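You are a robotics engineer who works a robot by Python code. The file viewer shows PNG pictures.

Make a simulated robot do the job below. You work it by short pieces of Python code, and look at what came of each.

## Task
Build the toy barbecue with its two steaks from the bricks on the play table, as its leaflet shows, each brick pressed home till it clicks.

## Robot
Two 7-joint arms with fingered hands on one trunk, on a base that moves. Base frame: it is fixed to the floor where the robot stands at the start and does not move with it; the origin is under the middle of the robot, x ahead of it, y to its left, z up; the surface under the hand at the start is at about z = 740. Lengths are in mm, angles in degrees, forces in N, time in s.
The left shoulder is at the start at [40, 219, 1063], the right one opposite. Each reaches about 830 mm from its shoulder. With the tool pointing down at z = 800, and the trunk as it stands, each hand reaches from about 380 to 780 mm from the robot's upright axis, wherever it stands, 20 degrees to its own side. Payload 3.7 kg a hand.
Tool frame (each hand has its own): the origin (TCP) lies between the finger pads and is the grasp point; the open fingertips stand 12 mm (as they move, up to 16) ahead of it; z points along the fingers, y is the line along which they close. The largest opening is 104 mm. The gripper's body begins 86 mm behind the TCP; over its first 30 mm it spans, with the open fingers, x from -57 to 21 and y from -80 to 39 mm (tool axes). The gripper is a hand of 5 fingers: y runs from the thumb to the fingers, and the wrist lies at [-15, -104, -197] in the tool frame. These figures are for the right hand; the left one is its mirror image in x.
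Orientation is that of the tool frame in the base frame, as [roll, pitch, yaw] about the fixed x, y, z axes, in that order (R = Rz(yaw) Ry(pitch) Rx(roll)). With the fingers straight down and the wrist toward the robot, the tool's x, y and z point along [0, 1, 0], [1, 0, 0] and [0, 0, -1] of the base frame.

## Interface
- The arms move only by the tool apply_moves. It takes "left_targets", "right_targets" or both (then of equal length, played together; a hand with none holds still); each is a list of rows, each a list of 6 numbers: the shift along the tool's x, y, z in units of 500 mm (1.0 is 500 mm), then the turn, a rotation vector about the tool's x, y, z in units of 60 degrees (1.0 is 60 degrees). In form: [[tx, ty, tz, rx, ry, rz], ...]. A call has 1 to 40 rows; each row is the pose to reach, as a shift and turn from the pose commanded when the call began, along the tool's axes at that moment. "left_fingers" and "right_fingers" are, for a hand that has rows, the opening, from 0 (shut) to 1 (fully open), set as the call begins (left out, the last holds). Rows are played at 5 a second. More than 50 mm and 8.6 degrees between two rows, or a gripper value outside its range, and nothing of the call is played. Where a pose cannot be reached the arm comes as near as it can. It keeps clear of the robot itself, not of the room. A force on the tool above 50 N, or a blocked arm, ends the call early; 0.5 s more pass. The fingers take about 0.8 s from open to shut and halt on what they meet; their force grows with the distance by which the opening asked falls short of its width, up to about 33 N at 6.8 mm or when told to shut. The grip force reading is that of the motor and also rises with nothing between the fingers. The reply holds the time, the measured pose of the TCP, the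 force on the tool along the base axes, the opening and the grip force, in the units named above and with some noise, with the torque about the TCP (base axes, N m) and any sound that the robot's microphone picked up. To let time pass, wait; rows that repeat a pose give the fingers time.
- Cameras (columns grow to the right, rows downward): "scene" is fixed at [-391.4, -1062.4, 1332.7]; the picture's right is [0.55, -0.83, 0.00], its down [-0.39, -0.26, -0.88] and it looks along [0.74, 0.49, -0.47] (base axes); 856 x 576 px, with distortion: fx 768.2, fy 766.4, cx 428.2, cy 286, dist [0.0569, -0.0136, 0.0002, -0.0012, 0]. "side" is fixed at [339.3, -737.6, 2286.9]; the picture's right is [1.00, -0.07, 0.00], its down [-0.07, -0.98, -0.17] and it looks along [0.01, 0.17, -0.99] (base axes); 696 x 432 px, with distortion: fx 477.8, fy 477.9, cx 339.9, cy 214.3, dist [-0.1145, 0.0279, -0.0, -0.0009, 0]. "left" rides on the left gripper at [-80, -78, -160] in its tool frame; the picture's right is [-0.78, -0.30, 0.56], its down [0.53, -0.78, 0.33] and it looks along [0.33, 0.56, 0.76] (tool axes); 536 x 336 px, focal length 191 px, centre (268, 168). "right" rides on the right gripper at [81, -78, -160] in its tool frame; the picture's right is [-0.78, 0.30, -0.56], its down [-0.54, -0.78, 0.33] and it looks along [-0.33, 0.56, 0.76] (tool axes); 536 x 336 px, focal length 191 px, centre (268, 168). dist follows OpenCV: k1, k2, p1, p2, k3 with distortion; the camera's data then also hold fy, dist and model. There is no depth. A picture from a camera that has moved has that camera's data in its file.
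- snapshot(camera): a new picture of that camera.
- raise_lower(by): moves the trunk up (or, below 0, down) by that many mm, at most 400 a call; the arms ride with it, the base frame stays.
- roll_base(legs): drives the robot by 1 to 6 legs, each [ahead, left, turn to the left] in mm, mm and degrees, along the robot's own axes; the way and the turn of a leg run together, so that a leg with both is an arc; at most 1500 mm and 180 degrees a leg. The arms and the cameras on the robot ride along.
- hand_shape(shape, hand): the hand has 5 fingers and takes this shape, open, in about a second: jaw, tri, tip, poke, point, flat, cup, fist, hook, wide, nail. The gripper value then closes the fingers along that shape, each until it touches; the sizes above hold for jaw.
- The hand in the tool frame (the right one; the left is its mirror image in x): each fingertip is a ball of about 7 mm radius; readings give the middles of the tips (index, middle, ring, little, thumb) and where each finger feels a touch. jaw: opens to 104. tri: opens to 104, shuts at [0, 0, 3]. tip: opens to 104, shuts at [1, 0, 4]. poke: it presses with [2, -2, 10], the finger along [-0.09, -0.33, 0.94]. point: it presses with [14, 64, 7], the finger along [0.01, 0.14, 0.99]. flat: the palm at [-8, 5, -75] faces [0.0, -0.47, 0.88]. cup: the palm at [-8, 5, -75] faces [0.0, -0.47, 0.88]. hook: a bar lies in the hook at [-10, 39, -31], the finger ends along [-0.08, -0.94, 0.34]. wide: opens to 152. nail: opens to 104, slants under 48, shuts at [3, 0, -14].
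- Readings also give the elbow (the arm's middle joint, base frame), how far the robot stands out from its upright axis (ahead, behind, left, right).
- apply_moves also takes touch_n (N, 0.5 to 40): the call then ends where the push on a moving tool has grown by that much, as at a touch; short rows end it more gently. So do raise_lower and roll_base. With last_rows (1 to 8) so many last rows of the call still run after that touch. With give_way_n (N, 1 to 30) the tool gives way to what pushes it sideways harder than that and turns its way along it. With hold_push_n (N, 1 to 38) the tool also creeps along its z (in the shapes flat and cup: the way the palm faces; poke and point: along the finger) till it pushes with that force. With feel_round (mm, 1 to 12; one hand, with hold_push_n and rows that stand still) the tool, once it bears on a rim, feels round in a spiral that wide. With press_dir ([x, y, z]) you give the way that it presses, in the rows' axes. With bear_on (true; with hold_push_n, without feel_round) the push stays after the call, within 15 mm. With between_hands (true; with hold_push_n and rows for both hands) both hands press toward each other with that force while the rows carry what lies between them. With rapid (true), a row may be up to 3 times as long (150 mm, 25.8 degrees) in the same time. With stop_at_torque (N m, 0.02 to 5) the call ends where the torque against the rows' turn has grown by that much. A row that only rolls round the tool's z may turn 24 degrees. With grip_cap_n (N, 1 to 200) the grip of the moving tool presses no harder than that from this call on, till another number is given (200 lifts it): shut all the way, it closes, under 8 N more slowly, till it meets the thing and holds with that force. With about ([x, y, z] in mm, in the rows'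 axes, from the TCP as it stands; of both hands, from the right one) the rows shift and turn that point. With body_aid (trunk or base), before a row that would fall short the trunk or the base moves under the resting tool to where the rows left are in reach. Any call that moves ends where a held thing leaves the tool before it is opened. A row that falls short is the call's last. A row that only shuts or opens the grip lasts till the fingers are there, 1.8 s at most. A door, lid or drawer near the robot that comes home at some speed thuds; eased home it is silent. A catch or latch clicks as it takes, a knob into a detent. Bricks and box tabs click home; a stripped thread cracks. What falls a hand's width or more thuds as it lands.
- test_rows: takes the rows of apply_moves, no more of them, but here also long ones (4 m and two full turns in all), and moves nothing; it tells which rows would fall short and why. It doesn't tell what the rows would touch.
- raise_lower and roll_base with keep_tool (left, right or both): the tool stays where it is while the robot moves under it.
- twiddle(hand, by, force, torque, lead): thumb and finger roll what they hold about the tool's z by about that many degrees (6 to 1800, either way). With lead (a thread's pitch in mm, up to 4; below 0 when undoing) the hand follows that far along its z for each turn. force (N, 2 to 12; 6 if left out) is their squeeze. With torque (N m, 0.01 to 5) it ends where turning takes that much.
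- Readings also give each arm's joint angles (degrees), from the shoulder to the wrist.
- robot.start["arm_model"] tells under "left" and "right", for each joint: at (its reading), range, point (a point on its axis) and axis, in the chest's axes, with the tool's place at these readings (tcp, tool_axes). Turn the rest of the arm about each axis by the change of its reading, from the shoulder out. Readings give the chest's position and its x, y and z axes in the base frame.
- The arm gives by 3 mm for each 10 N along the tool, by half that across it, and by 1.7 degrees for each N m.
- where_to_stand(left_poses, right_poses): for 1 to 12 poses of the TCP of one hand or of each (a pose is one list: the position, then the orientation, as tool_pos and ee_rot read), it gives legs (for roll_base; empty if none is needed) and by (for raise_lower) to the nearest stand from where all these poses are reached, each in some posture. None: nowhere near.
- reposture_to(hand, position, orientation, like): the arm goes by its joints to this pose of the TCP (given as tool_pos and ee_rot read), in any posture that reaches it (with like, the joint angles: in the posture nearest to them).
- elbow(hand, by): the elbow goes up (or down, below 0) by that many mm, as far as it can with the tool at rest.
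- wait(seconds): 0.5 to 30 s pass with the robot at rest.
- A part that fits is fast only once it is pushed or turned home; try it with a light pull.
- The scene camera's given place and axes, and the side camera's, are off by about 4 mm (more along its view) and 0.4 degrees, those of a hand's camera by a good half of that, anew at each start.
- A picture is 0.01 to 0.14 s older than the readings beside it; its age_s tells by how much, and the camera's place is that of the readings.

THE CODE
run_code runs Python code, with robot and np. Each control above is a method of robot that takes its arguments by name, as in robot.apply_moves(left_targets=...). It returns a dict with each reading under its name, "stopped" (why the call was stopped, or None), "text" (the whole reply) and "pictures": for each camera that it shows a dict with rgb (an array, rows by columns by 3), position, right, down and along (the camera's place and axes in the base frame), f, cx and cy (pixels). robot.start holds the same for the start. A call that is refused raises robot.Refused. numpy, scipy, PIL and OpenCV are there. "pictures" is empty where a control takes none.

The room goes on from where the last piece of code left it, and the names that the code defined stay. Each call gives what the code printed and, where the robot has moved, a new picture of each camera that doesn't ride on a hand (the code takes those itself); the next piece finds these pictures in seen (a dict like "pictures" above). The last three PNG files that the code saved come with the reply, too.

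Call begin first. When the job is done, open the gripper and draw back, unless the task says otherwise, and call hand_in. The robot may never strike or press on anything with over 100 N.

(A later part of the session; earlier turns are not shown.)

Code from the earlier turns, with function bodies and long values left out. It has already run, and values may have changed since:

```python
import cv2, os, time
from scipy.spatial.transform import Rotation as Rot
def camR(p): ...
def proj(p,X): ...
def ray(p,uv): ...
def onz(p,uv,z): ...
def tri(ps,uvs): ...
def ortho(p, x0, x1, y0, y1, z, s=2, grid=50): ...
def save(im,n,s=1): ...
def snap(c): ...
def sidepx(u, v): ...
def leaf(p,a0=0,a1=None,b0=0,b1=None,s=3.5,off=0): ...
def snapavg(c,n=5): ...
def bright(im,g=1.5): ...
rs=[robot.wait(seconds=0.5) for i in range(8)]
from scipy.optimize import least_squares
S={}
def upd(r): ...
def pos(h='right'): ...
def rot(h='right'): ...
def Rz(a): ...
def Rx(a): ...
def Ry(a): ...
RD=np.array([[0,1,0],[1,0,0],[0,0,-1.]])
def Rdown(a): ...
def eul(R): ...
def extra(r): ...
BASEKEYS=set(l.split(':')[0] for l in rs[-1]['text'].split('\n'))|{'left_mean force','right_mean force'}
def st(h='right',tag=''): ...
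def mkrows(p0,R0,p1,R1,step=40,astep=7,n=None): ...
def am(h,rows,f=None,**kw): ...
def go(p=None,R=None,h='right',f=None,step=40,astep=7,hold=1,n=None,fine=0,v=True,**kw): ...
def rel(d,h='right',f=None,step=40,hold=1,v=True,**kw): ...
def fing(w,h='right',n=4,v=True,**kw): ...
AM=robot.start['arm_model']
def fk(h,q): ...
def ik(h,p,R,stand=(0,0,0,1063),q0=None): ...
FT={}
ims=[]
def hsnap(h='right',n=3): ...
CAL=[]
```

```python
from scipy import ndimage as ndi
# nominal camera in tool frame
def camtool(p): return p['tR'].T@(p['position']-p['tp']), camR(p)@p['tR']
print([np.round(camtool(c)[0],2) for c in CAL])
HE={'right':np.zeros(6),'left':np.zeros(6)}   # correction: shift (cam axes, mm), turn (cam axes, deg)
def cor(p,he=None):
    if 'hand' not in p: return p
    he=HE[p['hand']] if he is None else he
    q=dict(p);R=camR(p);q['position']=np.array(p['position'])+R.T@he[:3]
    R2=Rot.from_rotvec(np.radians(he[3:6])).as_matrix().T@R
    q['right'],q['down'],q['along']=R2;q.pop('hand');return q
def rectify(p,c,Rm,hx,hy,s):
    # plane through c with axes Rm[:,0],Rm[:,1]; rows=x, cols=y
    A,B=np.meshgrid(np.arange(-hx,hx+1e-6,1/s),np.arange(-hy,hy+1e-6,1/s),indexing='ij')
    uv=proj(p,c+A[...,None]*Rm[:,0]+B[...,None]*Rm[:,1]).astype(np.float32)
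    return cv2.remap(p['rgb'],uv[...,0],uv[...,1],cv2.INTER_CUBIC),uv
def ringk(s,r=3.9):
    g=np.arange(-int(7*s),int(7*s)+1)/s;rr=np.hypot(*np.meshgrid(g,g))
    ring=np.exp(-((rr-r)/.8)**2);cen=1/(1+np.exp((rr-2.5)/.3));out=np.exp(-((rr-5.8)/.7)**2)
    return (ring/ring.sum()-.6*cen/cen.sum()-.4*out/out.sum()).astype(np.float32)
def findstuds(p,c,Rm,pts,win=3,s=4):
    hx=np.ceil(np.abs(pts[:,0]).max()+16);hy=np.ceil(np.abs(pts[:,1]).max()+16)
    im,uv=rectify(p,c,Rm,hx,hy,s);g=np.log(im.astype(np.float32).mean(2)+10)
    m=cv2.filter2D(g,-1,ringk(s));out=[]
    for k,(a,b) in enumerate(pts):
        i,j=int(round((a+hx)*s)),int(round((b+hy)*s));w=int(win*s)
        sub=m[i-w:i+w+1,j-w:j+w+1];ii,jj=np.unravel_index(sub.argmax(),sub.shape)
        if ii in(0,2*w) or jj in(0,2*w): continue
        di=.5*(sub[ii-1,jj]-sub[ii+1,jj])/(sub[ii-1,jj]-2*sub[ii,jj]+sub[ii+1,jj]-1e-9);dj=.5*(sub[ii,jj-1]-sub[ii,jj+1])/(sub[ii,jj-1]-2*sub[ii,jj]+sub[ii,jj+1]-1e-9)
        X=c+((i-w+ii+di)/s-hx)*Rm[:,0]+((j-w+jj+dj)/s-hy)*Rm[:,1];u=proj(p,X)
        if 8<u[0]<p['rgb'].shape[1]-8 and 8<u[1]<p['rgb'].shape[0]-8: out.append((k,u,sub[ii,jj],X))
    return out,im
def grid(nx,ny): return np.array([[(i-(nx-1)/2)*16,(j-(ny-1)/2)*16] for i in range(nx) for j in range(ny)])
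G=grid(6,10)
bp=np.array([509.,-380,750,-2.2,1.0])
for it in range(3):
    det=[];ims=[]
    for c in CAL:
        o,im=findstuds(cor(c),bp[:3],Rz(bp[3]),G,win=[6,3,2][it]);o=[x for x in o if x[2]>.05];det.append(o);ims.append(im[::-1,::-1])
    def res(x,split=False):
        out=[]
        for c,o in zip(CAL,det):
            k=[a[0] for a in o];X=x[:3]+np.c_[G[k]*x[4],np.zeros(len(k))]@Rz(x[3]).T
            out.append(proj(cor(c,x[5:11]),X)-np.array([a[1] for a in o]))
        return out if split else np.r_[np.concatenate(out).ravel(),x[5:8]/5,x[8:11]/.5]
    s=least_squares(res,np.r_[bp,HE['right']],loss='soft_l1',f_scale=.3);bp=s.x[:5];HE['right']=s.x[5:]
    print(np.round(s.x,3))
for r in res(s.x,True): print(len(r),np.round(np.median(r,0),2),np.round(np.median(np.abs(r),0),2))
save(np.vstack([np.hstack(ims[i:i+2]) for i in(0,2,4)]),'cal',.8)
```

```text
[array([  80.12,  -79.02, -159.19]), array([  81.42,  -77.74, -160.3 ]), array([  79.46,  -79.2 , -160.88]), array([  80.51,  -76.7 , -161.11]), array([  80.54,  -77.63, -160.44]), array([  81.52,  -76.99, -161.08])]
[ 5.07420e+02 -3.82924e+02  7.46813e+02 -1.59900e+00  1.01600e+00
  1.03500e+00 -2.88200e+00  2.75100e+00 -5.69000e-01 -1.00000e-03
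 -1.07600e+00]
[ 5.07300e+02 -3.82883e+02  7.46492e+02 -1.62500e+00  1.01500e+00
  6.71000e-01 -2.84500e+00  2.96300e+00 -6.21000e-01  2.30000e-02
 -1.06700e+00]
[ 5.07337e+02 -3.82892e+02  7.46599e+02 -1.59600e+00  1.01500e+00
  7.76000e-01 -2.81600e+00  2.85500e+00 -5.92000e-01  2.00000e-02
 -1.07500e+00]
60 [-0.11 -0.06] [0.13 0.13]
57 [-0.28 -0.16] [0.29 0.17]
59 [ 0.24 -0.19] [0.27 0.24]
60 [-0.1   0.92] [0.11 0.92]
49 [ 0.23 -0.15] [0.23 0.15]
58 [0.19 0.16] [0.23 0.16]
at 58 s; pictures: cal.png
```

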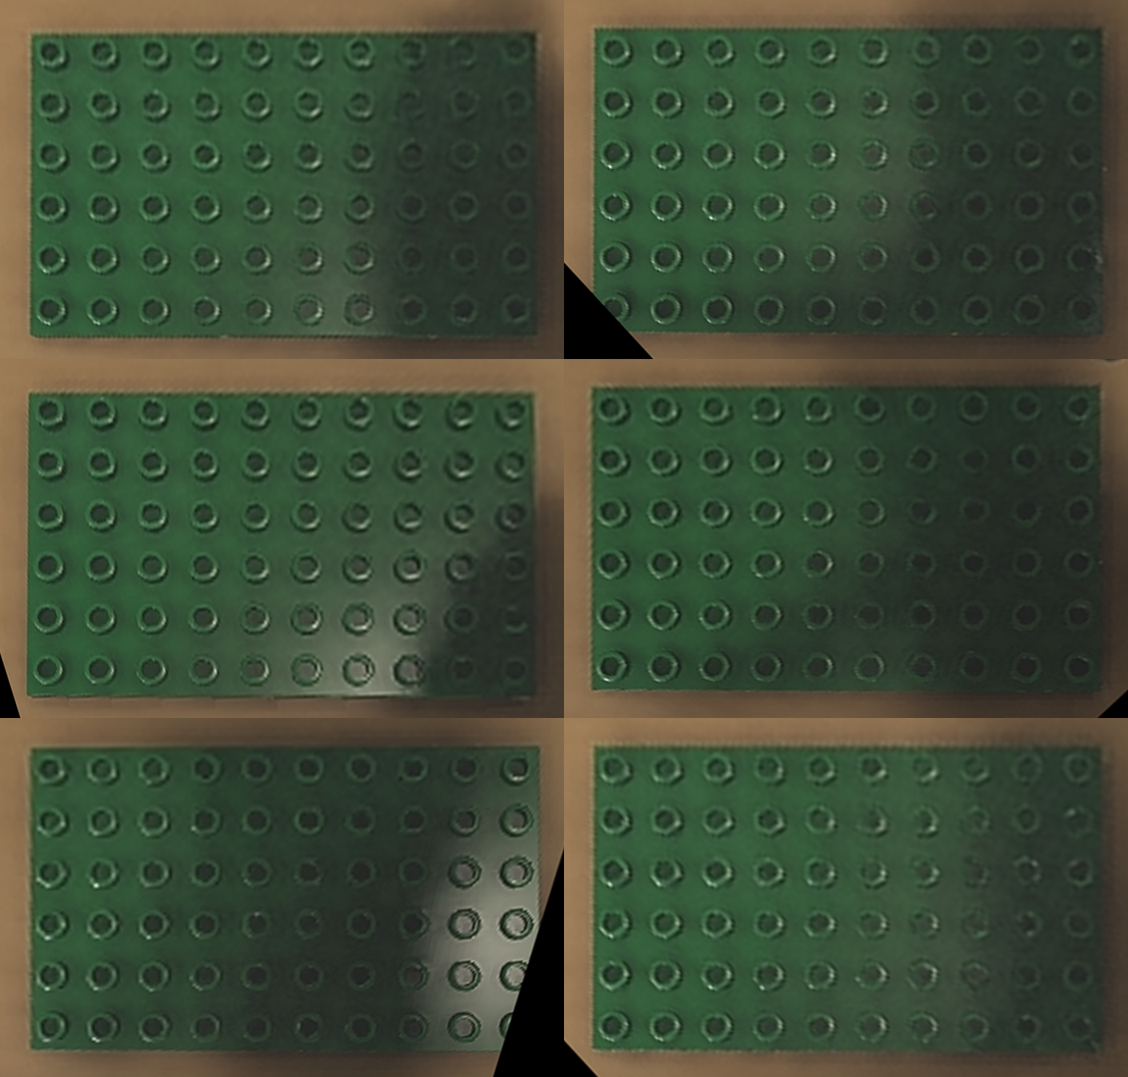

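```python
for c in CAL:
    a,b=camtool(c);print(np.round(a,2),np.round(np.degrees(Rot.from_matrix(b@camtool(CAL[0])[1].T).as_rotvec()),2))
# per view PnP
for c,o in zip(CAL,det):
    k=[a[0] for a in o];U=np.array([a[1] for a in o])
    def f(x): return (proj(cor(c,np.zeros(6)),x[:3]+np.c_[G[k],np.zeros(len(k))]@Rot.from_rotvec(np.radians(x[3:])).as_matrix().T)-U).ravel()
    s=least_squares(f,[507,-383,748,0,0,-1.6],loss='soft_l1',f_scale=.2);print(np.round(s.x,2),np.round(np.median(np.abs(s.fun)),3))
c0=np.mean([camtool(c)[0] for c in CAL],0);R0=Rot.from_matrix([camtool(c)[1] for c in CAL]).mean().as_matrix()
def viatool(c):
    q=dict(c);q['position']=c['tp']+c['tR']@c0;q['right'],q['down'],q['along']=R0@c['tR'].T;return q
for name,fn in [('given',lambda c:c),('tool',viatool)]:
  for free in(0,1,2):
    def res2(x,split=False):
        out=[]
        for c,o in zip(CAL,det):
            q=fn(c).copy()
            if free==2: q['cx']+=x[11];q['cy']+=x[12];q['f']*=1+x[13]/100
            k=[a[0] for a in o];X=x[:3]+np.c_[G[k]*(x[4] if free==1 else 1),np.zeros(len(k))]@Rz(x[3]).T
            out.append(proj(cor(q,x[5:11]),X)-np.array([a[1] for a in o]))
        return out if split else np.r_[np.concatenate(out).ravel(),x[5:8]/5,x[8:11]/.5,x[11:]*.1]
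    s=least_squares(res2,np.r_[bp,HE['right'],0,0,0],loss='soft_l1',f_scale=.3)
    print(name,free,round(s.cost,1),np.round(s.x,2),[np.round(np.median(r,0),1).tolist() for r in res2(s.x,True)])
```

```text
[  80.12  -79.02 -159.19] [-0.  0. -0.]
[  81.42  -77.74 -160.3 ] [ 0.08  0.18 -0.06]
[  79.46  -79.2  -160.88] [ 0.02  0.16 -0.17]
[  80.51  -76.7  -161.11] [0.02 0.19 0.05]
[  80.54  -77.63 -160.44] [-0.    0.22 -0.1 ]
[  81.52  -76.99 -161.08] [ 0.13  0.24 -0.23]
[ 5.0553e+02 -3.8057e+02  7.5166e+02  2.5000e-01 -1.5000e-01 -2.1200e+00] 0.06
[ 5.0635e+02 -3.8009e+02  7.5216e+02  1.0000e-01 -4.6000e-01 -2.2100e+00] 0.086
[ 5.0614e+02 -3.8004e+02  7.5247e+02 -0.0000e+00  1.4000e-01 -2.1500e+00] 0.082
[ 5.0504e+02 -3.8045e+02  7.5219e+02  2.4000e-01 -2.9000e-01 -2.1700e+00] 0.057
[ 5.0369e+02 -3.8262e+02  7.5156e+02  2.4000e-01  1.5000e-01 -2.1300e+00] 0.054
[ 5.0751e+02 -3.7908e+02  7.5287e+02 -1.4000e-01 -8.7000e-01 -2.3200e+00] 0.063
given 0 41.2 [ 5.0695e+02 -3.8259e+02  7.5741e+02 -1.7200e+00  4.1170e+01  5.4400e+00
 -6.6300e+00 -2.5300e+00 -8.4000e-01 -1.3000e-01 -1.0400e+00  0.0000e+00
  0.0000e+00  0.0000e+00] [[0.0, -0.3], [-0.5, 0.2], [0.3, -0.3], [-0.2, 0.9], [0.4, -0.2], [0.0, 0.1]]
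given 1 33.9 [ 5.0734e+02 -3.8289e+02  7.4660e+02 -1.6000e+00  1.0100e+00  7.8000e-01
 -2.8200e+00  2.8600e+00 -5.9000e-01  2.0000e-02 -1.0700e+00  0.0000e+00
  0.0000e+00  0.0000e+00] [[-0.1, -0.1], [-0.3, -0.2], [0.2, -0.2], [-0.1, 0.9], [0.2, -0.2], [0.2, 0.2]]
given 2 40.5 [ 5.0692e+02 -3.8268e+02  7.5607e+02 -1.8200e+00  5.4640e+01  4.8900e+00
 -6.2200e+00 -1.4600e+00 -9.3000e-01  8.0000e-02 -1.0100e+00  6.4000e-01
  1.9000e-01 -4.1000e-01] [[0.0, -0.3], [-0.4, 0.2], [0.3, -0.3], [-0.2, 0.9], [0.4, -0.1], [0.1, 0.1]]
tool 0 25.2 [ 5.0695e+02 -3.8430e+02  7.5959e+02 -3.3700e+00  1.6947e+02  8.9600e+00
 -4.0000e+00 -2.4700e+00 -1.3200e+00 -2.7000e-01  6.5000e-01  0.0000e+00
  0.0000e+00  0.0000e+00] [[-0.1, 0.3], [-0.2, 0.0], [0.0, -0.3], [0.5, 0.1], [-0.2, -0.2], [-0.0, 0.0]]
tool 1 25.0 [ 5.0689e+02 -3.8427e+02  7.6650e+02 -3.4000e+00  1.0000e+00  1.2550e+01
 -6.3000e+00 -7.1800e+00 -1.3700e+00 -2.9000e-01  6.7000e-01  0.0000e+00
  0.0000e+00  0.0000e+00] [[-0.1, 0.2], [-0.2, 0.0], [0.0, -0.3], [0.4, 0.1], [-0.1, -0.2], [-0.0, 0.0]]
tool 2 24.4 [ 5.0692e+02 -3.8434e+02  7.6134e+02 -3.4400e+00  4.6880e+01  8.9500e+00
 -4.5000e+00 -2.5900e+00 -1.3000e+00 -1.7000e-01  7.0000e-01 -7.3000e-01
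 -1.7000e-01 -8.3000e-01] [[-0.1, 0.3], [-0.1, -0.0], [0.0, -0.3], [0.5, 0.1], [-0.1, -0.2], [-0.0, 0.0]]
at 58 s; pictures: none, as the robot has not moved
```

```python
np.set_printoptions(suppress=True,precision=2,linewidth=170)
HE['right']=np.zeros(6)
def pnp(c,x0=(506,-381,752,0,0,-2.1)):
    x=np.array(x0,float);q=cor(c)
    for win in(5,2):
        Rm=Rot.from_rotvec(np.radians(x[3:])).as_matrix()
        o,_=findstuds(q,x[:3],Rm,G,win=win);o=[a for a in o if a[2]>.05]
        k=[a[0] for a in o];U=np.array([a[1] for a in o])
        def f(x): return (proj(q,x[:3]+np.c_[G[k],np.zeros(len(k))]@Rot.from_rotvec(np.radians(x[3:])).as_matrix().T)-U).ravel()
        s=least_squares(f,x,loss='cauchy',f_scale=.2);x=s.x
    Rm=Rot.from_rotvec(np.radians(x[3:])).as_matrix()
    return x,Rm.T@(q['position']-x[:3]),camR(q)@Rm
go((500,-470,800),Rdown(0),hold=3)
cum=np.zeros(3);T=[]
for d in [(0,0,0),(1,0,0),(1,0,0),(-2,0,0),(0,1,0),(0,-1,0),(0,0,-5),(0,0,5),(30,0,0),(-30,0,0),(0,30,-30),(0,-30,30),(0,0,0)]:
    am('right',[list(np.r_[np.array(d)/500,0,0,0])]*4);upd(robot.wait(seconds=.5));cum+=RD@np.array(d,float)
    c=hsnap();x,cp,cR=pnp(c);tp=cp-cR.T@R0@c0
    T.append((c,x,cp,cR,tp));print(cum,'read',c['tp']-T[0][0]['tp']-cum,'cam',c['position']-T[0][0]['position']-cum,'pnp',Rz(-2.1)@(tp-T[0][4])-cum,'rot',np.degrees(Rot.from_matrix(cR.T@T[0][3]).as_rotvec()),S['right_ee_rot'],S['chest position'][2])
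```

```text
t59.7 r [496.7, -468.0, 800.2] hd-0.3 [180.0, 0.2] F [-0.14, -0.17, -0.51] w 63.7 g 0.0  ["right joints allow a turn about the tool's z of: [170.0, -100.0]"]
[0. 0. 0.] read [0. 0. 0.] cam [0. 0. 0.] pnp [0. 0. 0.] rot [ 0.  0. -0.] [180.0, 0.2, 89.7] 1066.4
[0. 1. 0.] read [ 2.9 -1.7 -0.8] cam [-0.3 -1.4  0.5] pnp [ 1.42 -0.63 -0.95] rot [0.13 0.14 0.06] [180.0, 0.2, 89.7] 1066.4
[0. 2. 0.] read [0.8 0.5 0.2] cam [-1.2  0.2 -0.2] pnp [ 1.18 -0.39 -0.13] rot [0.09 0.17 0.07] [180.0, 0.2, 89.7] 1066.4
[0. 0. 0.] read [ 2.4 -0.9 -0.6] cam [0.5 0.1 0.9] pnp [ 0.98 -0.11 -0.22] rot [0.12 0.17 0.08] [180.0, 0.2, 89.7] 1066.4
[1. 0. 0.] read [ 2.  -0.4 -0.3] cam [-0.2  0.1  0.4] pnp [ 0.18  0.01 -0.52] rot [-0.    0.08  0.03] [180.0, 0.2, 89.7] 1066.4
[0. 0. 0.] read [ 2.3  0.8 -1.2] cam [ 1. -1. -1.] pnp [ 1.51 -0.1  -1.2 ] rot [0.07 0.12 0.04] [180.0, 0.2, 89.7] 1066.4
[0. 0. 5.] read [ 2.  -1.1 -1.4] cam [-0.4 -1.  -1.5] pnp [ 0.99 -0.67 -1.58] rot [-0.01  0.06  0.04] [180.0, 0.2, 89.7] 1066.4
[0. 0. 0.] read [ 3.2 -0.5 -1.3] cam [-0.5 -0.3 -2.3] pnp [ 0.54 -0.62 -2.31] rot [0.06 0.09 0.04] [180.0, 0.2, 89.7] 1066.4
[ 0. 30.  0.] read [ 1.7 -0.4 -2.1] cam [-0.1 -1.  -2.3] pnp [ 0.96 -1.05 -2.1 ] rot [-0.06  0.18  0.03] [180.0, 0.2, 89.7] 1066.4
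[0. 0. 0.] read [ 2.2  1.2 -0.3] cam [-0.6  0.4 -1.6] pnp [ 0.21  0.81 -1.24] rot [0.12 0.09 0.07] [180.0, 0.2, 89.7] 1066.4
[30.  0. 30.] read [ 2.4 -1.  -3.2] cam [-0.4  0.  -2.7] pnp [ 0.78 -0.8  -2.87] rot [0.22 0.26 0.1 ] [180.0, 0.2, 89.7] 1066.4
[0. 0. 0.] read [ 0.7  0.3 -1.2] cam [-1.5  1.  -0.8] pnp [ 0.05  0.92 -1.65] rot [0.13 0.27 0.07] [180.0, 0.2, 89.7] 1066.4
[0. 0. 0.] read [ 0.7  0.4 -1.2] cam [-1.5  1.  -0.8] pnp [ 0.01  1.04 -1.65] rot [0.12 0.23 0.07] [180.0, 0.2, 89.7] 1066.4
at 78 s; pictures: scene, side
```

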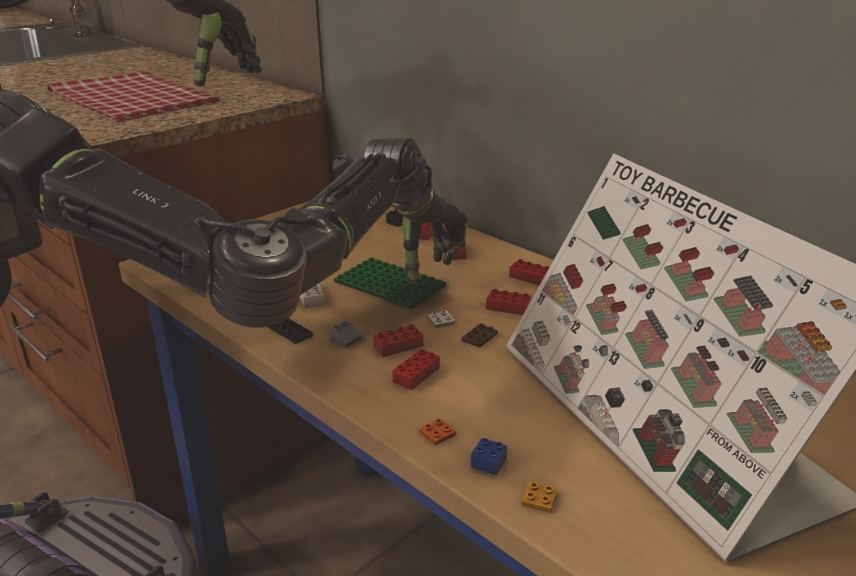

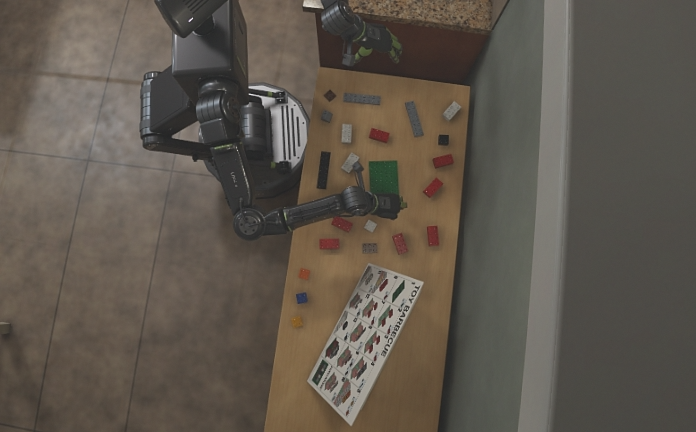

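```python
CAL2=CAL+[t[0] for t in T]
for p,R in [((520,-450,830),Rx(-25)@Rdown(0)),((520,-440,830),Rx(22)@Rdown(0)),((540,-460,830),Ry(-25)@Rdown(0)),((480,-460,830),Ry(18)@Rdown(-10)),((440,-450,820),Rdown(-50)),((580,-380,820),Rdown(70)),((570,-420,810),Rdown(40))]:
    go(p,R,hold=3,v=False);upd(robot.wait(seconds=0.5));CAL2.append(hsnap())
go((520,-440,850),Rdown(0))
c0=np.mean([camtool(c)[0] for c in CAL2],0);R0=Rot.from_matrix([camtool(c)[1] for c in CAL2]).mean().as_matrix()
print(c0,R0)
PN=[pnp(c) for c in CAL2]
def fuse(c,wt=.5):
    q=viatool(c);Ra=Rot.from_matrix([camR(c),camR(q)]).mean([1-wt,wt]).as_matrix()
    q['position']=(1-wt)*c['position']+wt*q['position'];q['right'],q['down'],q['along']=Ra;return q
for wt in (0,.5,1):
    def res3(x,split=False):
        out=[]
        for c,(xx,cp,cR) in zip(CAL2,PN):
            q=cor(fuse(c,wt),x[4:10]);Rb=Rz(x[3])
            # residual at the plate centre and in rotation
            pc=camR(q)@(x[:3]-q['position'])-cR@(-cp)
            out.append(np.r_[camR(q).T@pc,np.degrees(Rot.from_matrix((camR(q)@Rb).T@cR).as_rotvec())*4])
        return np.array(out) if split else np.ravel(out)
    s=least_squares(res3,np.r_[506,-381,752,-2.1,np.zeros(6)],loss='soft_l1');print(wt,s.x,res3(s.x,True).std(0))
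    if wt==.5: sx=s.x.copy();print(res3(s.x,True))
```

```text
t98.8 r [517.3, -441.7, 849.4] hd0.0 [179.8, 0.1] F [-0.5, -0.4, -0.3] w 63.7 g 0.1  ["right joints allow a turn about the tool's z of: [170.0, -100.0]"]
[  80.53  -78.36 -160.08] [[-0.78  0.3  -0.56]
 [-0.53 -0.78  0.33]
 [-0.33  0.56  0.76]]
0 [ 506.58 -383.49  751.35   -2.34    2.17   -0.17    1.96   -0.34    0.05   -0.07] [0.59 0.6  0.61 0.7  1.51 0.35]
0.5 [ 506.86 -383.63  751.15   -2.33    2.28   -0.2     2.28   -0.34    0.05   -0.07] [0.44 0.46 0.45 0.71 1.51 0.25]
[[ 0.08 -0.31 -0.18  0.35  0.44  0.06]
 [-0.32  0.04 -0.49 -0.66 -0.96 -0.16]
 [ 0.51 -0.55 -0.06 -1.04  0.87 -0.13]
 [-0.05 -0.7   0.03 -0.28 -0.83 -0.27]
 [ 0.01  0.05 -0.02 -1.38 -0.13  0.02]
 [-0.91 -0.37 -0.55 -1.8  -2.68 -0.3 ]
 [ 0.31  0.15  0.32  0.46  0.71  0.07]
 [ 0.31  1.08 -0.23 -0.06  0.23  0.16]
 [ 1.3  -0.5   0.26  0.02 -0.13 -0.07]
 [-0.33  0.58  0.18 -0.15  0.12  0.03]
 [-0.47  0.3  -0.21  0.38  0.48  0.24]
 [ 0.02  0.07  0.3   0.27  0.22  0.12]
 [ 0.29  0.27  0.13  0.64  0.36  0.22]
 [-0.67 -0.09 -0.08  0.16  0.33  0.26]
 [ 0.1  -0.31  0.3   0.67 -0.29  0.24]
 [-0.28  0.11  0.26  0.05  0.51  0.05]
 [-0.37  0.03  0.76 -0.6  -0.38  0.08]
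 [ 0.48  0.51 -0.12 -0.09 -0.3  -0.09]
 [ 0.46  0.55 -0.14 -0.01 -0.14 -0.08]
 [ 0.04 -0.18 -0.27  0.66  1.19 -0.  ]
 [-0.27 -0.35  0.45 -0.49 -1.87 -0.37]
 [-0.17  0.27  1.21  1.16 -0.65  0.38]
 [-0.14 -0.99  0.27 -1.28 -1.94 -0.33]
 [-0.23  0.1  -1.11  0.78  6.1   0.37]
 [ 0.57 -0.37 -0.51  0.56  1.17  0.11]
 [ 0.02  0.7  -0.41 -0.28  0.38 -0.72]]
1 [ 507.07 -383.84  751.1    -2.36    2.48   -0.2     2.47   -0.35    0.05   -0.05] [0.66 0.64 0.58 0.75 1.51 0.2 ]
at 99 s; pictures: scene, side
```

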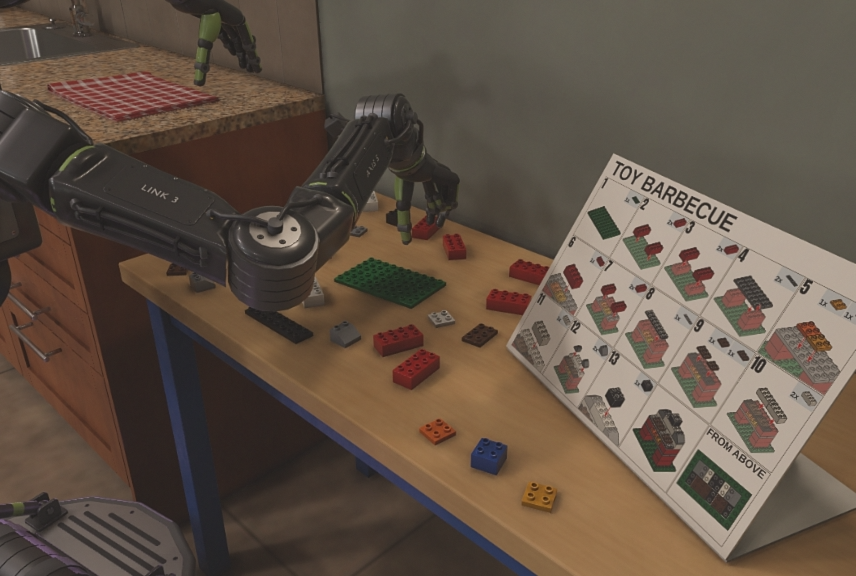

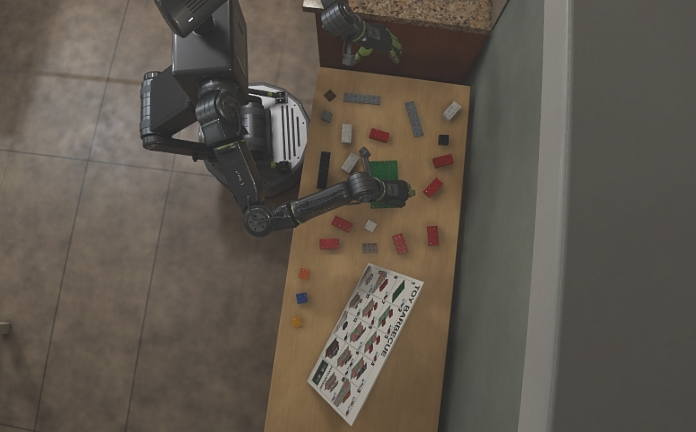

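```python
from scipy.spatial import ConvexHull
HE['right']=sx[4:10].copy()
_q=cor({'hand':'right','position':c0,'right':R0[0],'down':R0[1],'along':R0[2]})
CT={'right':(_q['position'].copy(),camR(_q))};print(CT)
def prep(c):
    # fused tool pose + calibrated camera
    h=c['hand'];q=cor(c);ct,Rt=CT[h]
    R1=camR(q).T@Rt;p1=q['position']-R1@ct
    tR=Rot.from_matrix([R1,c['tR']]).mean().as_matrix();tp=(p1+c['tp'])/2
    q['tp'],q['tR'],q['h']=tp,tR,h;q['position']=tp+tR@ct;q['right'],q['down'],q['along']=Rt@tR.T
    return q
def look(h='right',n=3): return prep(hsnap(h,n))
BH,PH,SH,ZT=19.2,6.4,4.5,740.3
def mkpart(nx,ny,h,slope=False):
    a,b=nx*8-.1,ny*8-.1
    if slope: prof=[(-a,0),(a,0),(a,LIP),(0,h),(-a,h)];st_=np.array([[-8,-8],[-8,8.]])
    else: prof=[(-a,0),(a,0),(a,h),(-a,h)];st_=grid(nx,ny)
    V=np.array([(x,y,z) for x,z in prof for y in(-b,b)]);H=ConvexHull(V)
    F=np.unique(np.round(H.equations,5),axis=0);on=np.abs(V@F[:,:3].T+F[:,3])<1e-2
    P,Tn,FI=[],[],[]
    for i in range(len(V)):
        for j in range(i):
            f=np.where(on[i]&on[j])[0]
            if len(f)==2:
                l=np.linalg.norm(V[i]-V[j]);n=max(1,int(l/2.5))
                for t in np.linspace(2/l,1-2/l,n) if n>1 else [.5]: P.append(V[j]+t*(V[i]-V[j]));Tn.append((V[i]-V[j])/l);FI.append(f)
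    return dict(nx=nx,ny=ny,h=h,V=V,F=F,P=np.array(P),T=np.array(Tn),FI=np.array(FI),studs=np.c_[st_,np.full(len(st_),h+SH)])
LIP=3.5
def occl(F,o,X):
    # segment o->X (local frame) passes through the convex part?
    d=X-o;den=d@F[:,:3].T;num=-(F[:,:3]@o+F[:,3]+.3)
    with np.errstate(divide='ignore',invalid='ignore'): t=num/den
    tin=np.where(den<0,t,-np.inf).max(1);tout=np.where(den>0,t,np.inf).min(1)
    return (tin<tout)&(tin<1-.6/np.linalg.norm(d,axis=1))&(tout>0)
def handcaps(p):
    ft=p['ft'];m=1 if p['h']=='right' else -1;C=[]
    for i in range(4):
        t=ft[i]
        if t[2]>-30: C+=[(t,t+[0,9,-20],8.5),(t+[0,9,-20],t+[0,12,-48],11.5),(t+[0,12,-48],np.array([t[0],40,-85]),13)]
        else: C+=[(t,np.array([t[0],35,-42]),12)]
    t=ft[4];k=t+([0,-10,-22] if t[2]>-6 else [0,-25,-8]);k2=np.array([0,(k[1]-34)/2,-58])
    C+=[(t,k,8.5),(k,k2,13),(k2,np.array([0,-28,-85]),19),(np.array([0,-28,-85]),np.array([-5*m,-30,-110]),24),(np.array([-10*m,30,-90]),np.array([-15*m,-40,-130]),32),(np.array([-15*m,-40,-130]),np.array([-15*m,-100,-190]),45)]
    return C
def handmask(p):
    if 'mask' in p: return p['mask']
    M=np.full(p['rgb'].shape[:2],1e9,np.float32)
    if 'ft' in p:
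        vv,uu=np.mgrid[:M.shape[0],:M.shape[1]];d=np.stack([(uu-p['cx'])/p['f'],(vv-p['cy'])/p['f'],np.ones_like(uu)],-1);d/=np.linalg.norm(d,axis=-1,keepdims=True)
        ct,Rt=CT[p['h']]
        for a,b,r in handcaps(p):
            for t in np.linspace(0,1,5):
                c=Rt@(a+t*(b-a)-ct);l=np.linalg.norm(c);k=(d@c)>np.sqrt(max(l*l-r*r,1));M[k]=np.minimum(M[k],l-r*.6)
    p['mask']=M;return M
def labim(p):
    if 'lab' not in p:
        a=cv2.cvtColor(p['rgb'].astype(np.float32)/255,cv2.COLOR_RGB2Lab);a[...,1:]*=1.5;p['lab']=cv2.GaussianBlur(a,(0,0),.5)
    return p['lab']
def feats(p,parts,R,t,occ=()):
    # parts: list of (part,Rl,tl) in the body frame; occ: list of (part,Rw,tw) in the world
    o=p['position'];W=[(a,R@b,R@c+t) for a,b,c in parts]+list(occ);E,Tn,St=[],[],[];M=handmask(p)
    def vis(Xl,skip):
        X=Xl@R.T+t;ok=np.ones(len(X),bool)
        for i,(a,Rw,tw) in enumerate(W):
            if i!=skip: ok&=~occl(a['F'],Rw.T@(o-tw),(X-tw)@Rw)
        u=proj(p,X);ok&=(u[:,0]>7)&(u[:,1]>7)&(u[:,0]<M.shape[1]-8)&(u[:,1]<M.shape[0]-8)
        ui=np.clip(np.round(u).astype(int),0,[M.shape[1]-1,M.shape[0]-1]);return ok&(M[ui[:,1],ui[:,0]]>np.linalg.norm(X-o,axis=1)+2)
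    for i,(a,Rl,tl) in enumerate(parts):
        ol=W[i][1].T@(o-W[i][2]);ff=a['F'][:,:3]@ol+a['F'][:,3];k=(ff[a['FI']]>0).any(1)
        X=a['P'][k]@Rl.T+tl;v=vis(X,i);E.append(X[v]);Tn.append((a['T'][k]@Rl.T)[v])
        X=a['studs']@Rl.T+tl;v=vis(X,i)
        for dd in([4,0,0],[-4,0,0],[0,4,0],[0,-4,0]): v&=vis(X+dd,i)
        St.append(X[v])
    return np.concatenate(E),np.concatenate(Tn),np.concatenate(St)
def edgemeas(p,X,Tw,win):
    u=proj(p,X);tn=proj(p,X+Tw)-u;tn/=np.linalg.norm(tn,axis=1,keepdims=True)+1e-9;n=np.c_[-tn[:,1],tn[:,0]]
    ss=np.arange(-win-.75,win+.76,.25);lab=labim(p);acc=0
    for k in(-1,0,1):
        q=(u[:,None]+n[:,None]*ss[None,:,None]+tn[:,None]*k).astype(np.float32)
        acc=acc+np.stack([ndi.map_coordinates(lab[...,c],[q[...,1],q[...,0]],order=1,mode='nearest') for c in range(3)],-1)/3
    g=np.linalg.norm(acc[:,4:]-acc[:,:-4],axis=-1);g=ndi.gaussian_filter1d(g,1.2,axis=1);s2=ss[2:-2]
    j=(g*np.exp(-(s2/(win*1.3))**2/2)).argmax(1);jj=np.clip(j,1,g.shape[1]-2);r=np.arange(len(u))
    a,b,c=g[r,jj-1],g[r,jj],g[r,jj+1];d=np.clip(.5*(a-c)/(a-2*b+c-1e-9),-1.5,1.5)
    w=np.clip(b/8,0,1)*(j==jj)*(b>1.5)
    return u+n*(s2[jj]+d*.25)[:,None],n,w
def studmeas(p,St,R,t,win):
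    out=[]
    for z in np.unique(np.round(St[:,2],1)):
        I=np.where(np.abs(St[:,2]-z)<.06)[0];m=St[I].mean(0)
        o,_=findstuds(p,R@m+t,R,St[I,:2]-m[:2],win=win)
        out+=[(St[I[k]],u,sc) for k,u,sc,_ in o if sc>.04]
    return out
def fit(ps,parts,R,t,dof='xyr',wins=(5,3,2,1.5),occ=(),prior=None,ws=1.5,v=True):
    if isinstance(ps,dict): ps=[ps]
    t=np.array(t,float);R00,t00=R.copy(),t.copy();idx=['xyzabr'.index(c) for c in dof]
    for win in wins:
        ms=[]
        for p in ps:
            E,Tn,St=feats(p,parts,R,t,occ)
            if len(E)<3: continue
            u,n,w=edgemeas(p,E@R.T+t,Tn@R.T,win);sm=studmeas(p,St,R,t,min(6,win+.5)) if len(St) and ws else []
            ms.append((p,E,u,n,w,np.array([a[0] for a in sm]).reshape(-1,3),np.array([a[1] for a in sm]).reshape(-1,2),np.clip([a[2]/.12 for a in sm],0,1)))
        def pose(x):
            d=np.zeros(6);d[idx]=x;return Rot.from_rotvec(np.radians(d[3:])).as_matrix()@R,t+d[:3]
        def f(x,pr=True):
            R2,t2=pose(x);out=[]
            for p,E,u,n,w,sx_,su,sw in ms:
                out.append(((proj(p,E@R2.T+t2)-u)*n).sum(1)*w)
                if len(sx_): out.append(((proj(p,sx_@R2.T+t2)-su)*sw[:,None]*ws).ravel())
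            if prior is not None and pr: out.append(np.r_[t2-t00,np.degrees(Rot.from_matrix(R2@R00.T).as_rotvec())]/np.array(prior)*.3)
            return np.concatenate(out)
        s=least_squares(f,np.zeros(len(idx)),loss='cauchy',f_scale=max(.3,win/5),diff_step=None,x_scale=1.0);e=f(s.x,False);R,t=pose(s.x)
    if v: print('fit',t,'ang',eul(R),'n',sum(int((m[4]>.3).sum()) for m in ms),'studs',sum(len(m[5]) for m in ms),'med %.2f p80 %.2f'%(np.median(np.abs(e[e!=0])),np.percentile(np.abs(e[e!=0]),80)))
    return R,t
def overlay(p,items,c=None,half=(60,45),s=6,occ=(),g=1.25,mask=False):
    u=proj(p,items[0][2] if c is None else c);x0=int(round(u[0]-half[0]));y0=int(round(u[1]-half[1]))
    A=np.array([[s,0,-x0*s],[0,s,-y0*s]],float);im=cv2.warpAffine(bright(p['rgb'],g),A,(2*half[0]*s,2*half[1]*s),flags=cv2.INTER_CUBIC)
    if mask:
        m=cv2.warpAffine((handmask(p)<1e8).astype(np.uint8),A,(2*half[0]*s,2*half[1]*s));im[cv2.Canny(m*255,50,100)>0]=(255,0,255)
    for k,(parts,R,t) in enumerate(items):
        oc=[(a,R2@b,R2@c_+t2) for j,(p2,R2,t2) in enumerate(items) if j!=k for a,b,c_ in p2]+list(occ)
        E,Tn,St=feats(p,parts,R,t,oc);col=[(0,255,255),(255,255,0)][k%2]
        for X,r in((E,1),(St,2)):
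            if len(X):
                for q in proj(p,X@R.T+t): cv2.circle(im,(int(round((q[0]-x0)*s)),int(round((q[1]-y0)*s))),r,col,-1)
    return im
I3=np.eye(3);Z3=np.zeros(3)
def one(a): return [(a,I3,Z3)]
PC=[prep(c) for c in CAL2]
use=[PC[i] for i in(0,1,2,3,4,5,19,20,21,22,24,25)]
for h in (4.8,6.4,8,9.6):
    SH=3.6;print(h,end=' ');R,t=fit(use,one(mkpart(10,6,h)),Rz(87.7),[506.9,-383.6,747.5-h],'xyzr',ws=0)
for h in (17,19.2,21):
    print(h,end=' ');Rr,tr=fit(use,one(mkpart(4,2,h)),Rz(42),[670,-407,740],'xyzr',ws=0)
save(np.hstack([overlay(PC[0],[(one(mkpart(4,2,21)),Rr,tr)],half=(30,30),s=10),overlay(PC[0],[(one(mkpart(10,6,9.6)),R,t)],c=PC[0]['tp'],half=(150,100),s=3,mask=True)]),'ov')
```

```text
{'right': (array([  78.11,  -76.27, -159.69]), array([[-0.78,  0.3 , -0.56],
       [-0.53, -0.78,  0.33],
       [-0.34,  0.55,  0.76]]))}
4.8 fit [ 507.09 -383.31  741.04] ang [ 0.    0.   87.54] n 2633 studs 0 med 0.24 p80 0.50
6.4 fit [ 507.13 -383.31  739.48] ang [ 0.    0.   87.55] n 2640 studs 0 med 0.23 p80 0.50
8 fit [ 507.16 -383.31  737.89] ang [ 0.    0.   87.55] n 2646 studs 0 med 0.26 p80 0.54
9.6 fit [ 507.16 -383.31  736.28] ang [ 0.    0.   87.55] n 2645 studs 0 med 0.27 p80 0.56
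17 fit [ 667.88 -408.69  741.14] ang [ 0.   0.  41.9] n 1131 studs 0 med 0.28 p80 0.56
19.2 fit [ 668.69 -408.85  738.74] ang [ 0.    0.   41.93] n 1158 studs 0 med 0.25 p80 0.45
21 fit [ 669.73 -408.92  736.2 ] ang [ 0.    0.   42.05] n 1185 studs 0 med 0.35 p80 0.68
at 99 s; pictures: ov.png
```

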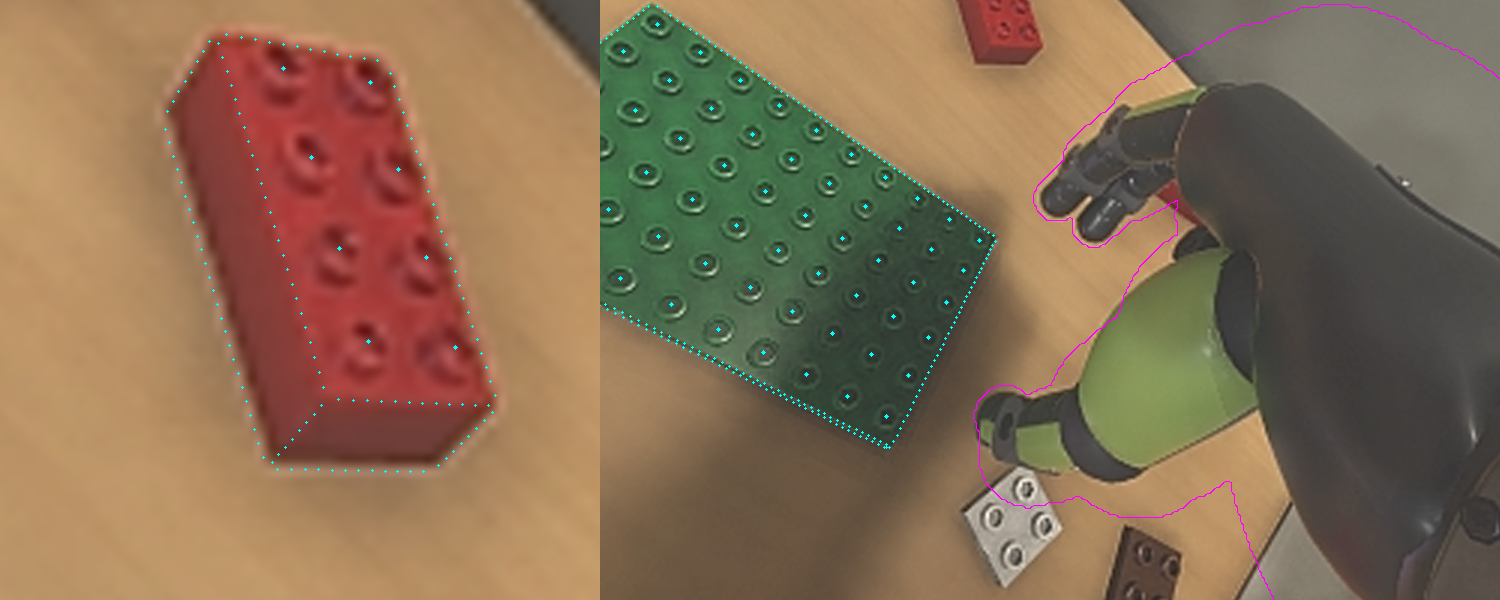

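```python
SH=4.6;ZT=739.5
go((590,-490,775),Rdown(0),f=32/104,hold=3)
r=rel((0,0,-35),step=2,touch_n=2,hold=0);print(r['text'])
upd(robot.wait(seconds=.5));st();p=look();print(p['tp'],p['ft'])
rel((0,0,100))
SV=[]
for q,a in [((560,-520,880),-10),((430,-520,880),-25),((400,-400,880),0),((470,-300,880),10),((640,-330,880),0)]:
    go(q,Rdown(a),hold=2,v=False);SV.append(look())
save(np.vstack([np.hstack([c['rgb'][:,:400] for c in (SV+SV)[i:i+3]]) for i in(0,3)]),'sv',1.2)
```

```text
t100.3 r [591.0, -488.1, 772.7] hd0.1 [-179.8, -0.3] F [0.31, -0.16, 0.06] w 30.8 g 0.1  ["right joints allow a turn about the tool's z of: [110.0, -40.0]"]
 t103.4 r [591.4, -489.0, 752.9] hd0.2 [-179.7, -0.3] F [0.3, 0.0, -0.1] w 33.5 g 0.0 STOP:stopped in row 13 (right hand): the force on the tool changed by as much as was asked; the commanded pose now lies on the row's line, as far along as the tool got ["right joints allow a turn about the tool's z of: [110.0, -40.0]", "stopped in row 13 (right hand): the force on the tool changed by as much as was asked; the commanded pose now lies on the row's line, as far along as the tool got"]
time: 103.4
left_tool_pos: [483.7, -92.7, 1050.8]
left_ee_rot: [-179.9, -0.1, 90.1]
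left_ft_force: [0.0, -0.3, -0.5]
left_wrist_torque: [0.03, -0.01, -0.01]
left_grip_width: 103.5
left_grasp_force: 0.0
left_shape: jaw
left_fingertips: [[-6.4, 56.9, 2.9], [11.7, 59.1, 3.9], [27.4, 59.5, -0.3], [42.6, 56.2, -19.1], [0.0, -59.4, 1.8]]
left_joint angles: [113.0, 1.8, -83.5, 83.3, -104.6, 94.2, -99.8]
left_elbow: [333.1, 208.4, 1192.7]
right_tool_pos: [591.4, -489.0, 752.9]
right_ee_rot: [-179.7, -0.3, 90.2]
right_ft_force: [0.3, 0.0, -0.1]
right_wrist_torque: [0.0, 0.02, -0.03]
right_grip_width: 33.5
right_grasp_force: 0.0
right_shape: tri
right_fingertips: [[9.1, 22.6, 4.4], [-8.4, 23.5, 4.0], [-24.8, -7.2, -54.9], [-36.8, -8.4, -61.9], [-0.3, -23.6, 3.2]]
right_joint angles: [44.4, 51.0, -28.4, 62.9, 59.5, -59.4, -6.1]
right_elbow: [200.6, -459.6, 932.4]
right joints allow a turn about the tool's z of: [110.0, -40.0]
trunk travel left (down, up): [-306.0, 166.0]
robot x, y, heading: [-5.0, 4.6, -0.1]
stands out: [653.0, 395.0, 274.0, 551.0]
chest position: [1.9, -3.2, 1067.9]
chest axes: [[1.0, 0.0, -0.0022], [0.0, 1.0, 0.0025], [0.0022, -0.0025, 1.0]]
stopped in row 13 (right hand): the force on the tool changed by as much as was asked; the commanded pose now lies on the row's line, as far along as the tool got
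 t103.9 r [591.3, -489.1, 753.2] hd0.1 [-179.8, -0.3] F [-0.37, 0.39, 0.03] w 33.3 g 0.0  
[ 591.51 -488.9   752.55] [[  9.1  22.6   4.4]
 [ -8.4  23.5   4. ]
 [-24.8  -7.2 -54.9]
 [-36.8  -8.4 -61.9]
 [ -0.3 -23.6   3.2]]
 t105.3 r [592.2, -486.5, 852.3] hd0.2 [-179.8, -0.3] F [0.2, -0.8, -0.8] w 33.3 g 0.0  ["right joints allow a turn about the tool's z of: [110.0, -40.0]"]
at 112 s; pictures: scene, side, sv.png
```

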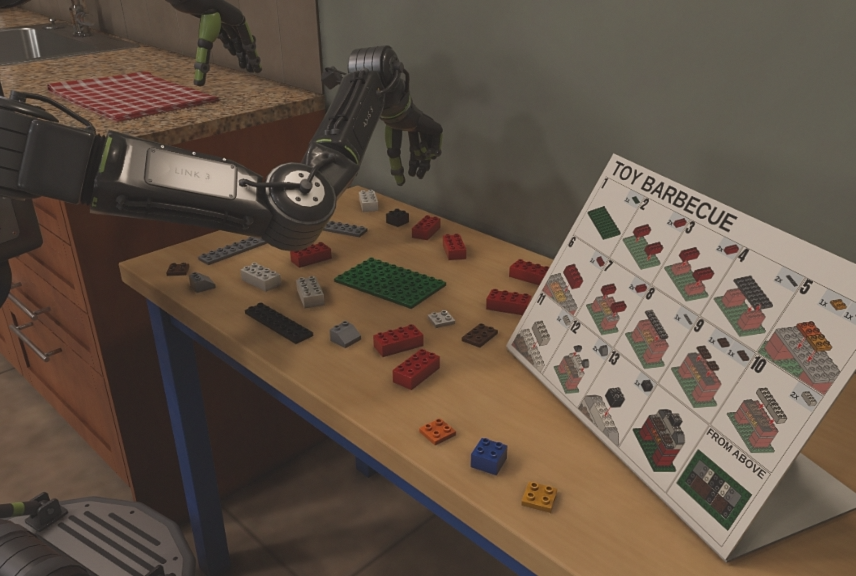

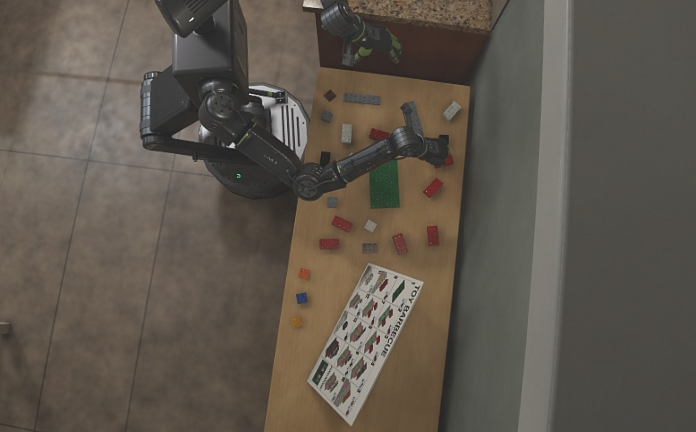

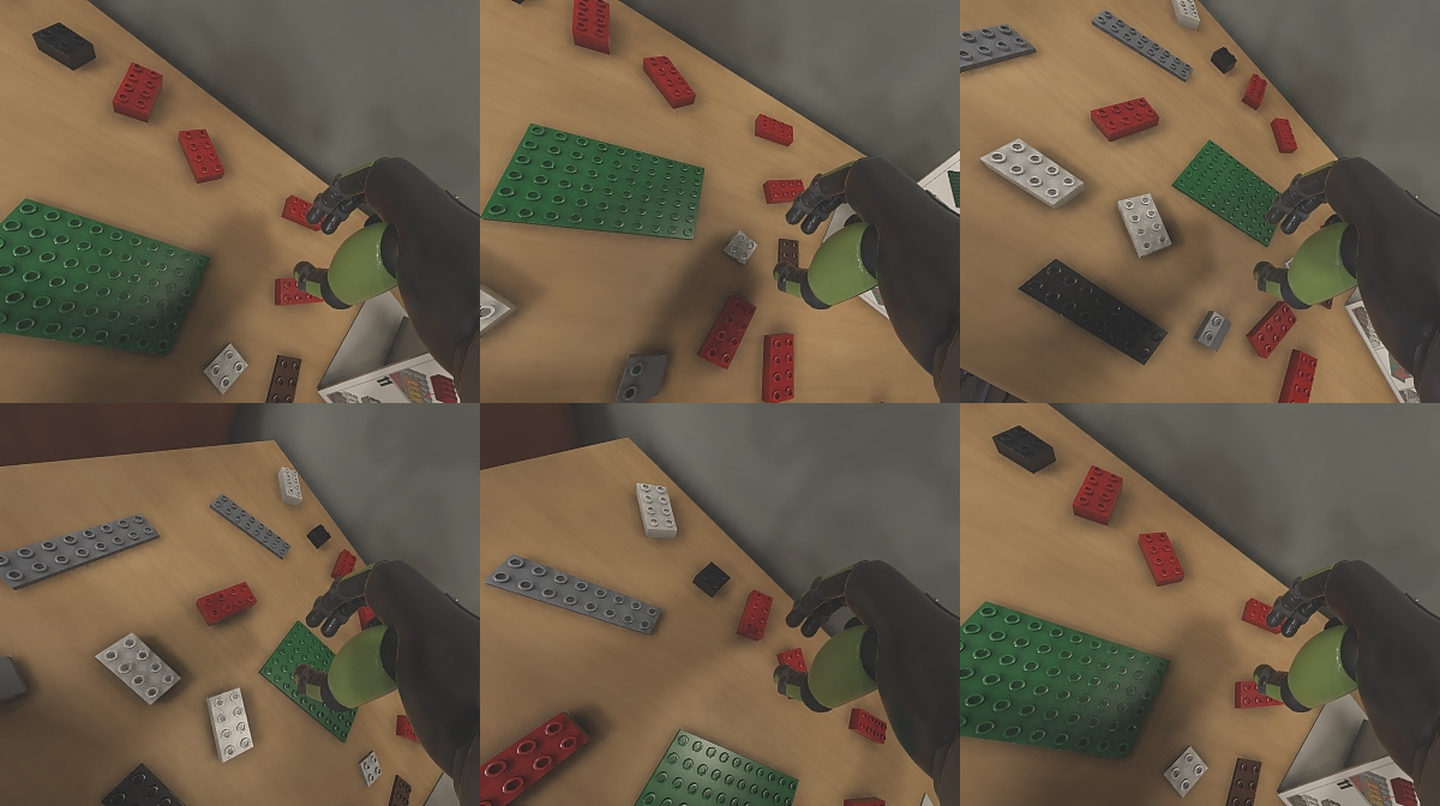

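```python
ZT=739.8
B24=mkpart(4,2,BH);B22=mkpart(2,2,BH);P28=mkpart(8,2,PH);P22=mkpart(2,2,PH);P23=mkpart(3,2,PH);SL=mkpart(2,2,BH,True);BASE=mkpart(10,6,PH)
PARTS={'A':(B24,510,-215,-20),'B':(B24,716,-320,10),'C':(B24,669,-409,42),'D':(B24,654,-569,90),'E':(B24,544,-587,-76),'F':(B24,361,-508,-29),'G':(B24,316,-570,-2),
'H':(B24,400,-200,87),'I':(B24,403,-304,56),'J':(B24,768,-142,47),'K':(P28,634,-164,-80),'L':(P28,461,-80,-9),'M':(P28,311,-320,80),'N':(B22,727,-246,-7),'P':(SL,334,-432,-92),'R':(P23,446,-594,0),'W':(P22,453,-521,50)}
POSE={}
views=SV+[PC[i] for i in(0,2,4,5)]
ims=[]
for k,(a,x,y,hd) in PARTS.items():
    print(k,end=' ');R,t=fit(views,one(a),Rz(hd),[x-2,y+1,ZT],'xyr',wins=(6,4,3,2,1.5));POSE[k]=(R,t)
    best=max(views,key=lambda p:len(feats(p,one(a),R,t)[0])/np.linalg.norm(p['position']-t)**.5)
    im=overlay(best,[(one(a),R,t)],half=(40,40),s=3);cv2.putText(im,k,(5,20),0,.7,(255,255,255),2);ims.append(im)
ims.append(ims[0]*0)
save(np.vstack([np.hstack(ims[i:i+6]) for i in(0,6,12)]),'ov')
```

```text
A fit [ 505.32 -215.5   739.8 ] ang [  0.     0.   -21.08] n 494 studs 29 med 0.28 p80 0.51
B fit [ 712.46 -319.58  739.8 ] ang [ 0.    0.   10.44] n 925 studs 49 med 0.35 p80 0.76
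C fit [ 667.85 -408.88  739.8 ] ang [ 0.    0.   41.88] n 830 studs 47 med 0.28 p80 0.56
D fit [ 650.28 -568.11  739.8 ] ang [ 0.    0.   89.35] n 525 studs 21 med 0.27 p80 0.57
E fit [ 541.   -586.17  739.8 ] ang [  0.     0.   -75.77] n 258 studs 9 med 0.28 p80 0.51
F fit [ 357.15 -506.65  739.8 ] ang [  0.     0.   -29.18] n 293 studs 20 med 0.33 p80 0.59
G fit [ 311.47 -568.69  739.8 ] ang [ 0.    0.   -2.47] n 226 studs 11 med 0.23 p80 0.52
H fit [ 396.17 -202.42  739.8 ] ang [ 0.    0.   82.42] n 300 studs 21 med 0.15 p80 0.29
I fit [ 400.11 -305.52  739.8 ] ang [ 0.  0. 52.] n 355 studs 19 med 0.14 p80 0.44
J fit [ 762.03 -145.38  739.8 ] ang [ 0.    0.   43.66] n 442 studs 25 med 0.24 p80 0.51
K fit [ 631.6  -161.33  739.8 ] ang [  0.     0.   -80.39] n 913 studs 73 med 0.26 p80 0.62
L fit [459.19 -76.85 739.8 ] ang [ 0.   0.  -9.8] n 329 studs 24 med 0.23 p80 0.39
M fit [ 309.7  -321.01  739.8 ] ang [ 0.    0.   78.88] n 184 studs 17 med 0.14 p80 0.36
N fit [ 723.35 -246.25  739.8 ] ang [ 0.    0.   -7.84] n 449 studs 10 med 0.30 p80 0.63
P fit [ 329.35 -433.6   739.8 ] ang [  0.     0.   -96.81] n 166 studs 3 med 0.25 p80 0.50
R fit [ 441.41 -591.89  739.8 ] ang [ 0.    0.   -2.58] n 307 studs 21 med 0.30 p80 0.77
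W fit [ 450.55 -520.45  739.8 ] ang [ 0.    0.   55.74] n 355 studs 18 med 0.37 p80 0.81
at 112 s; pictures: ov.png
```

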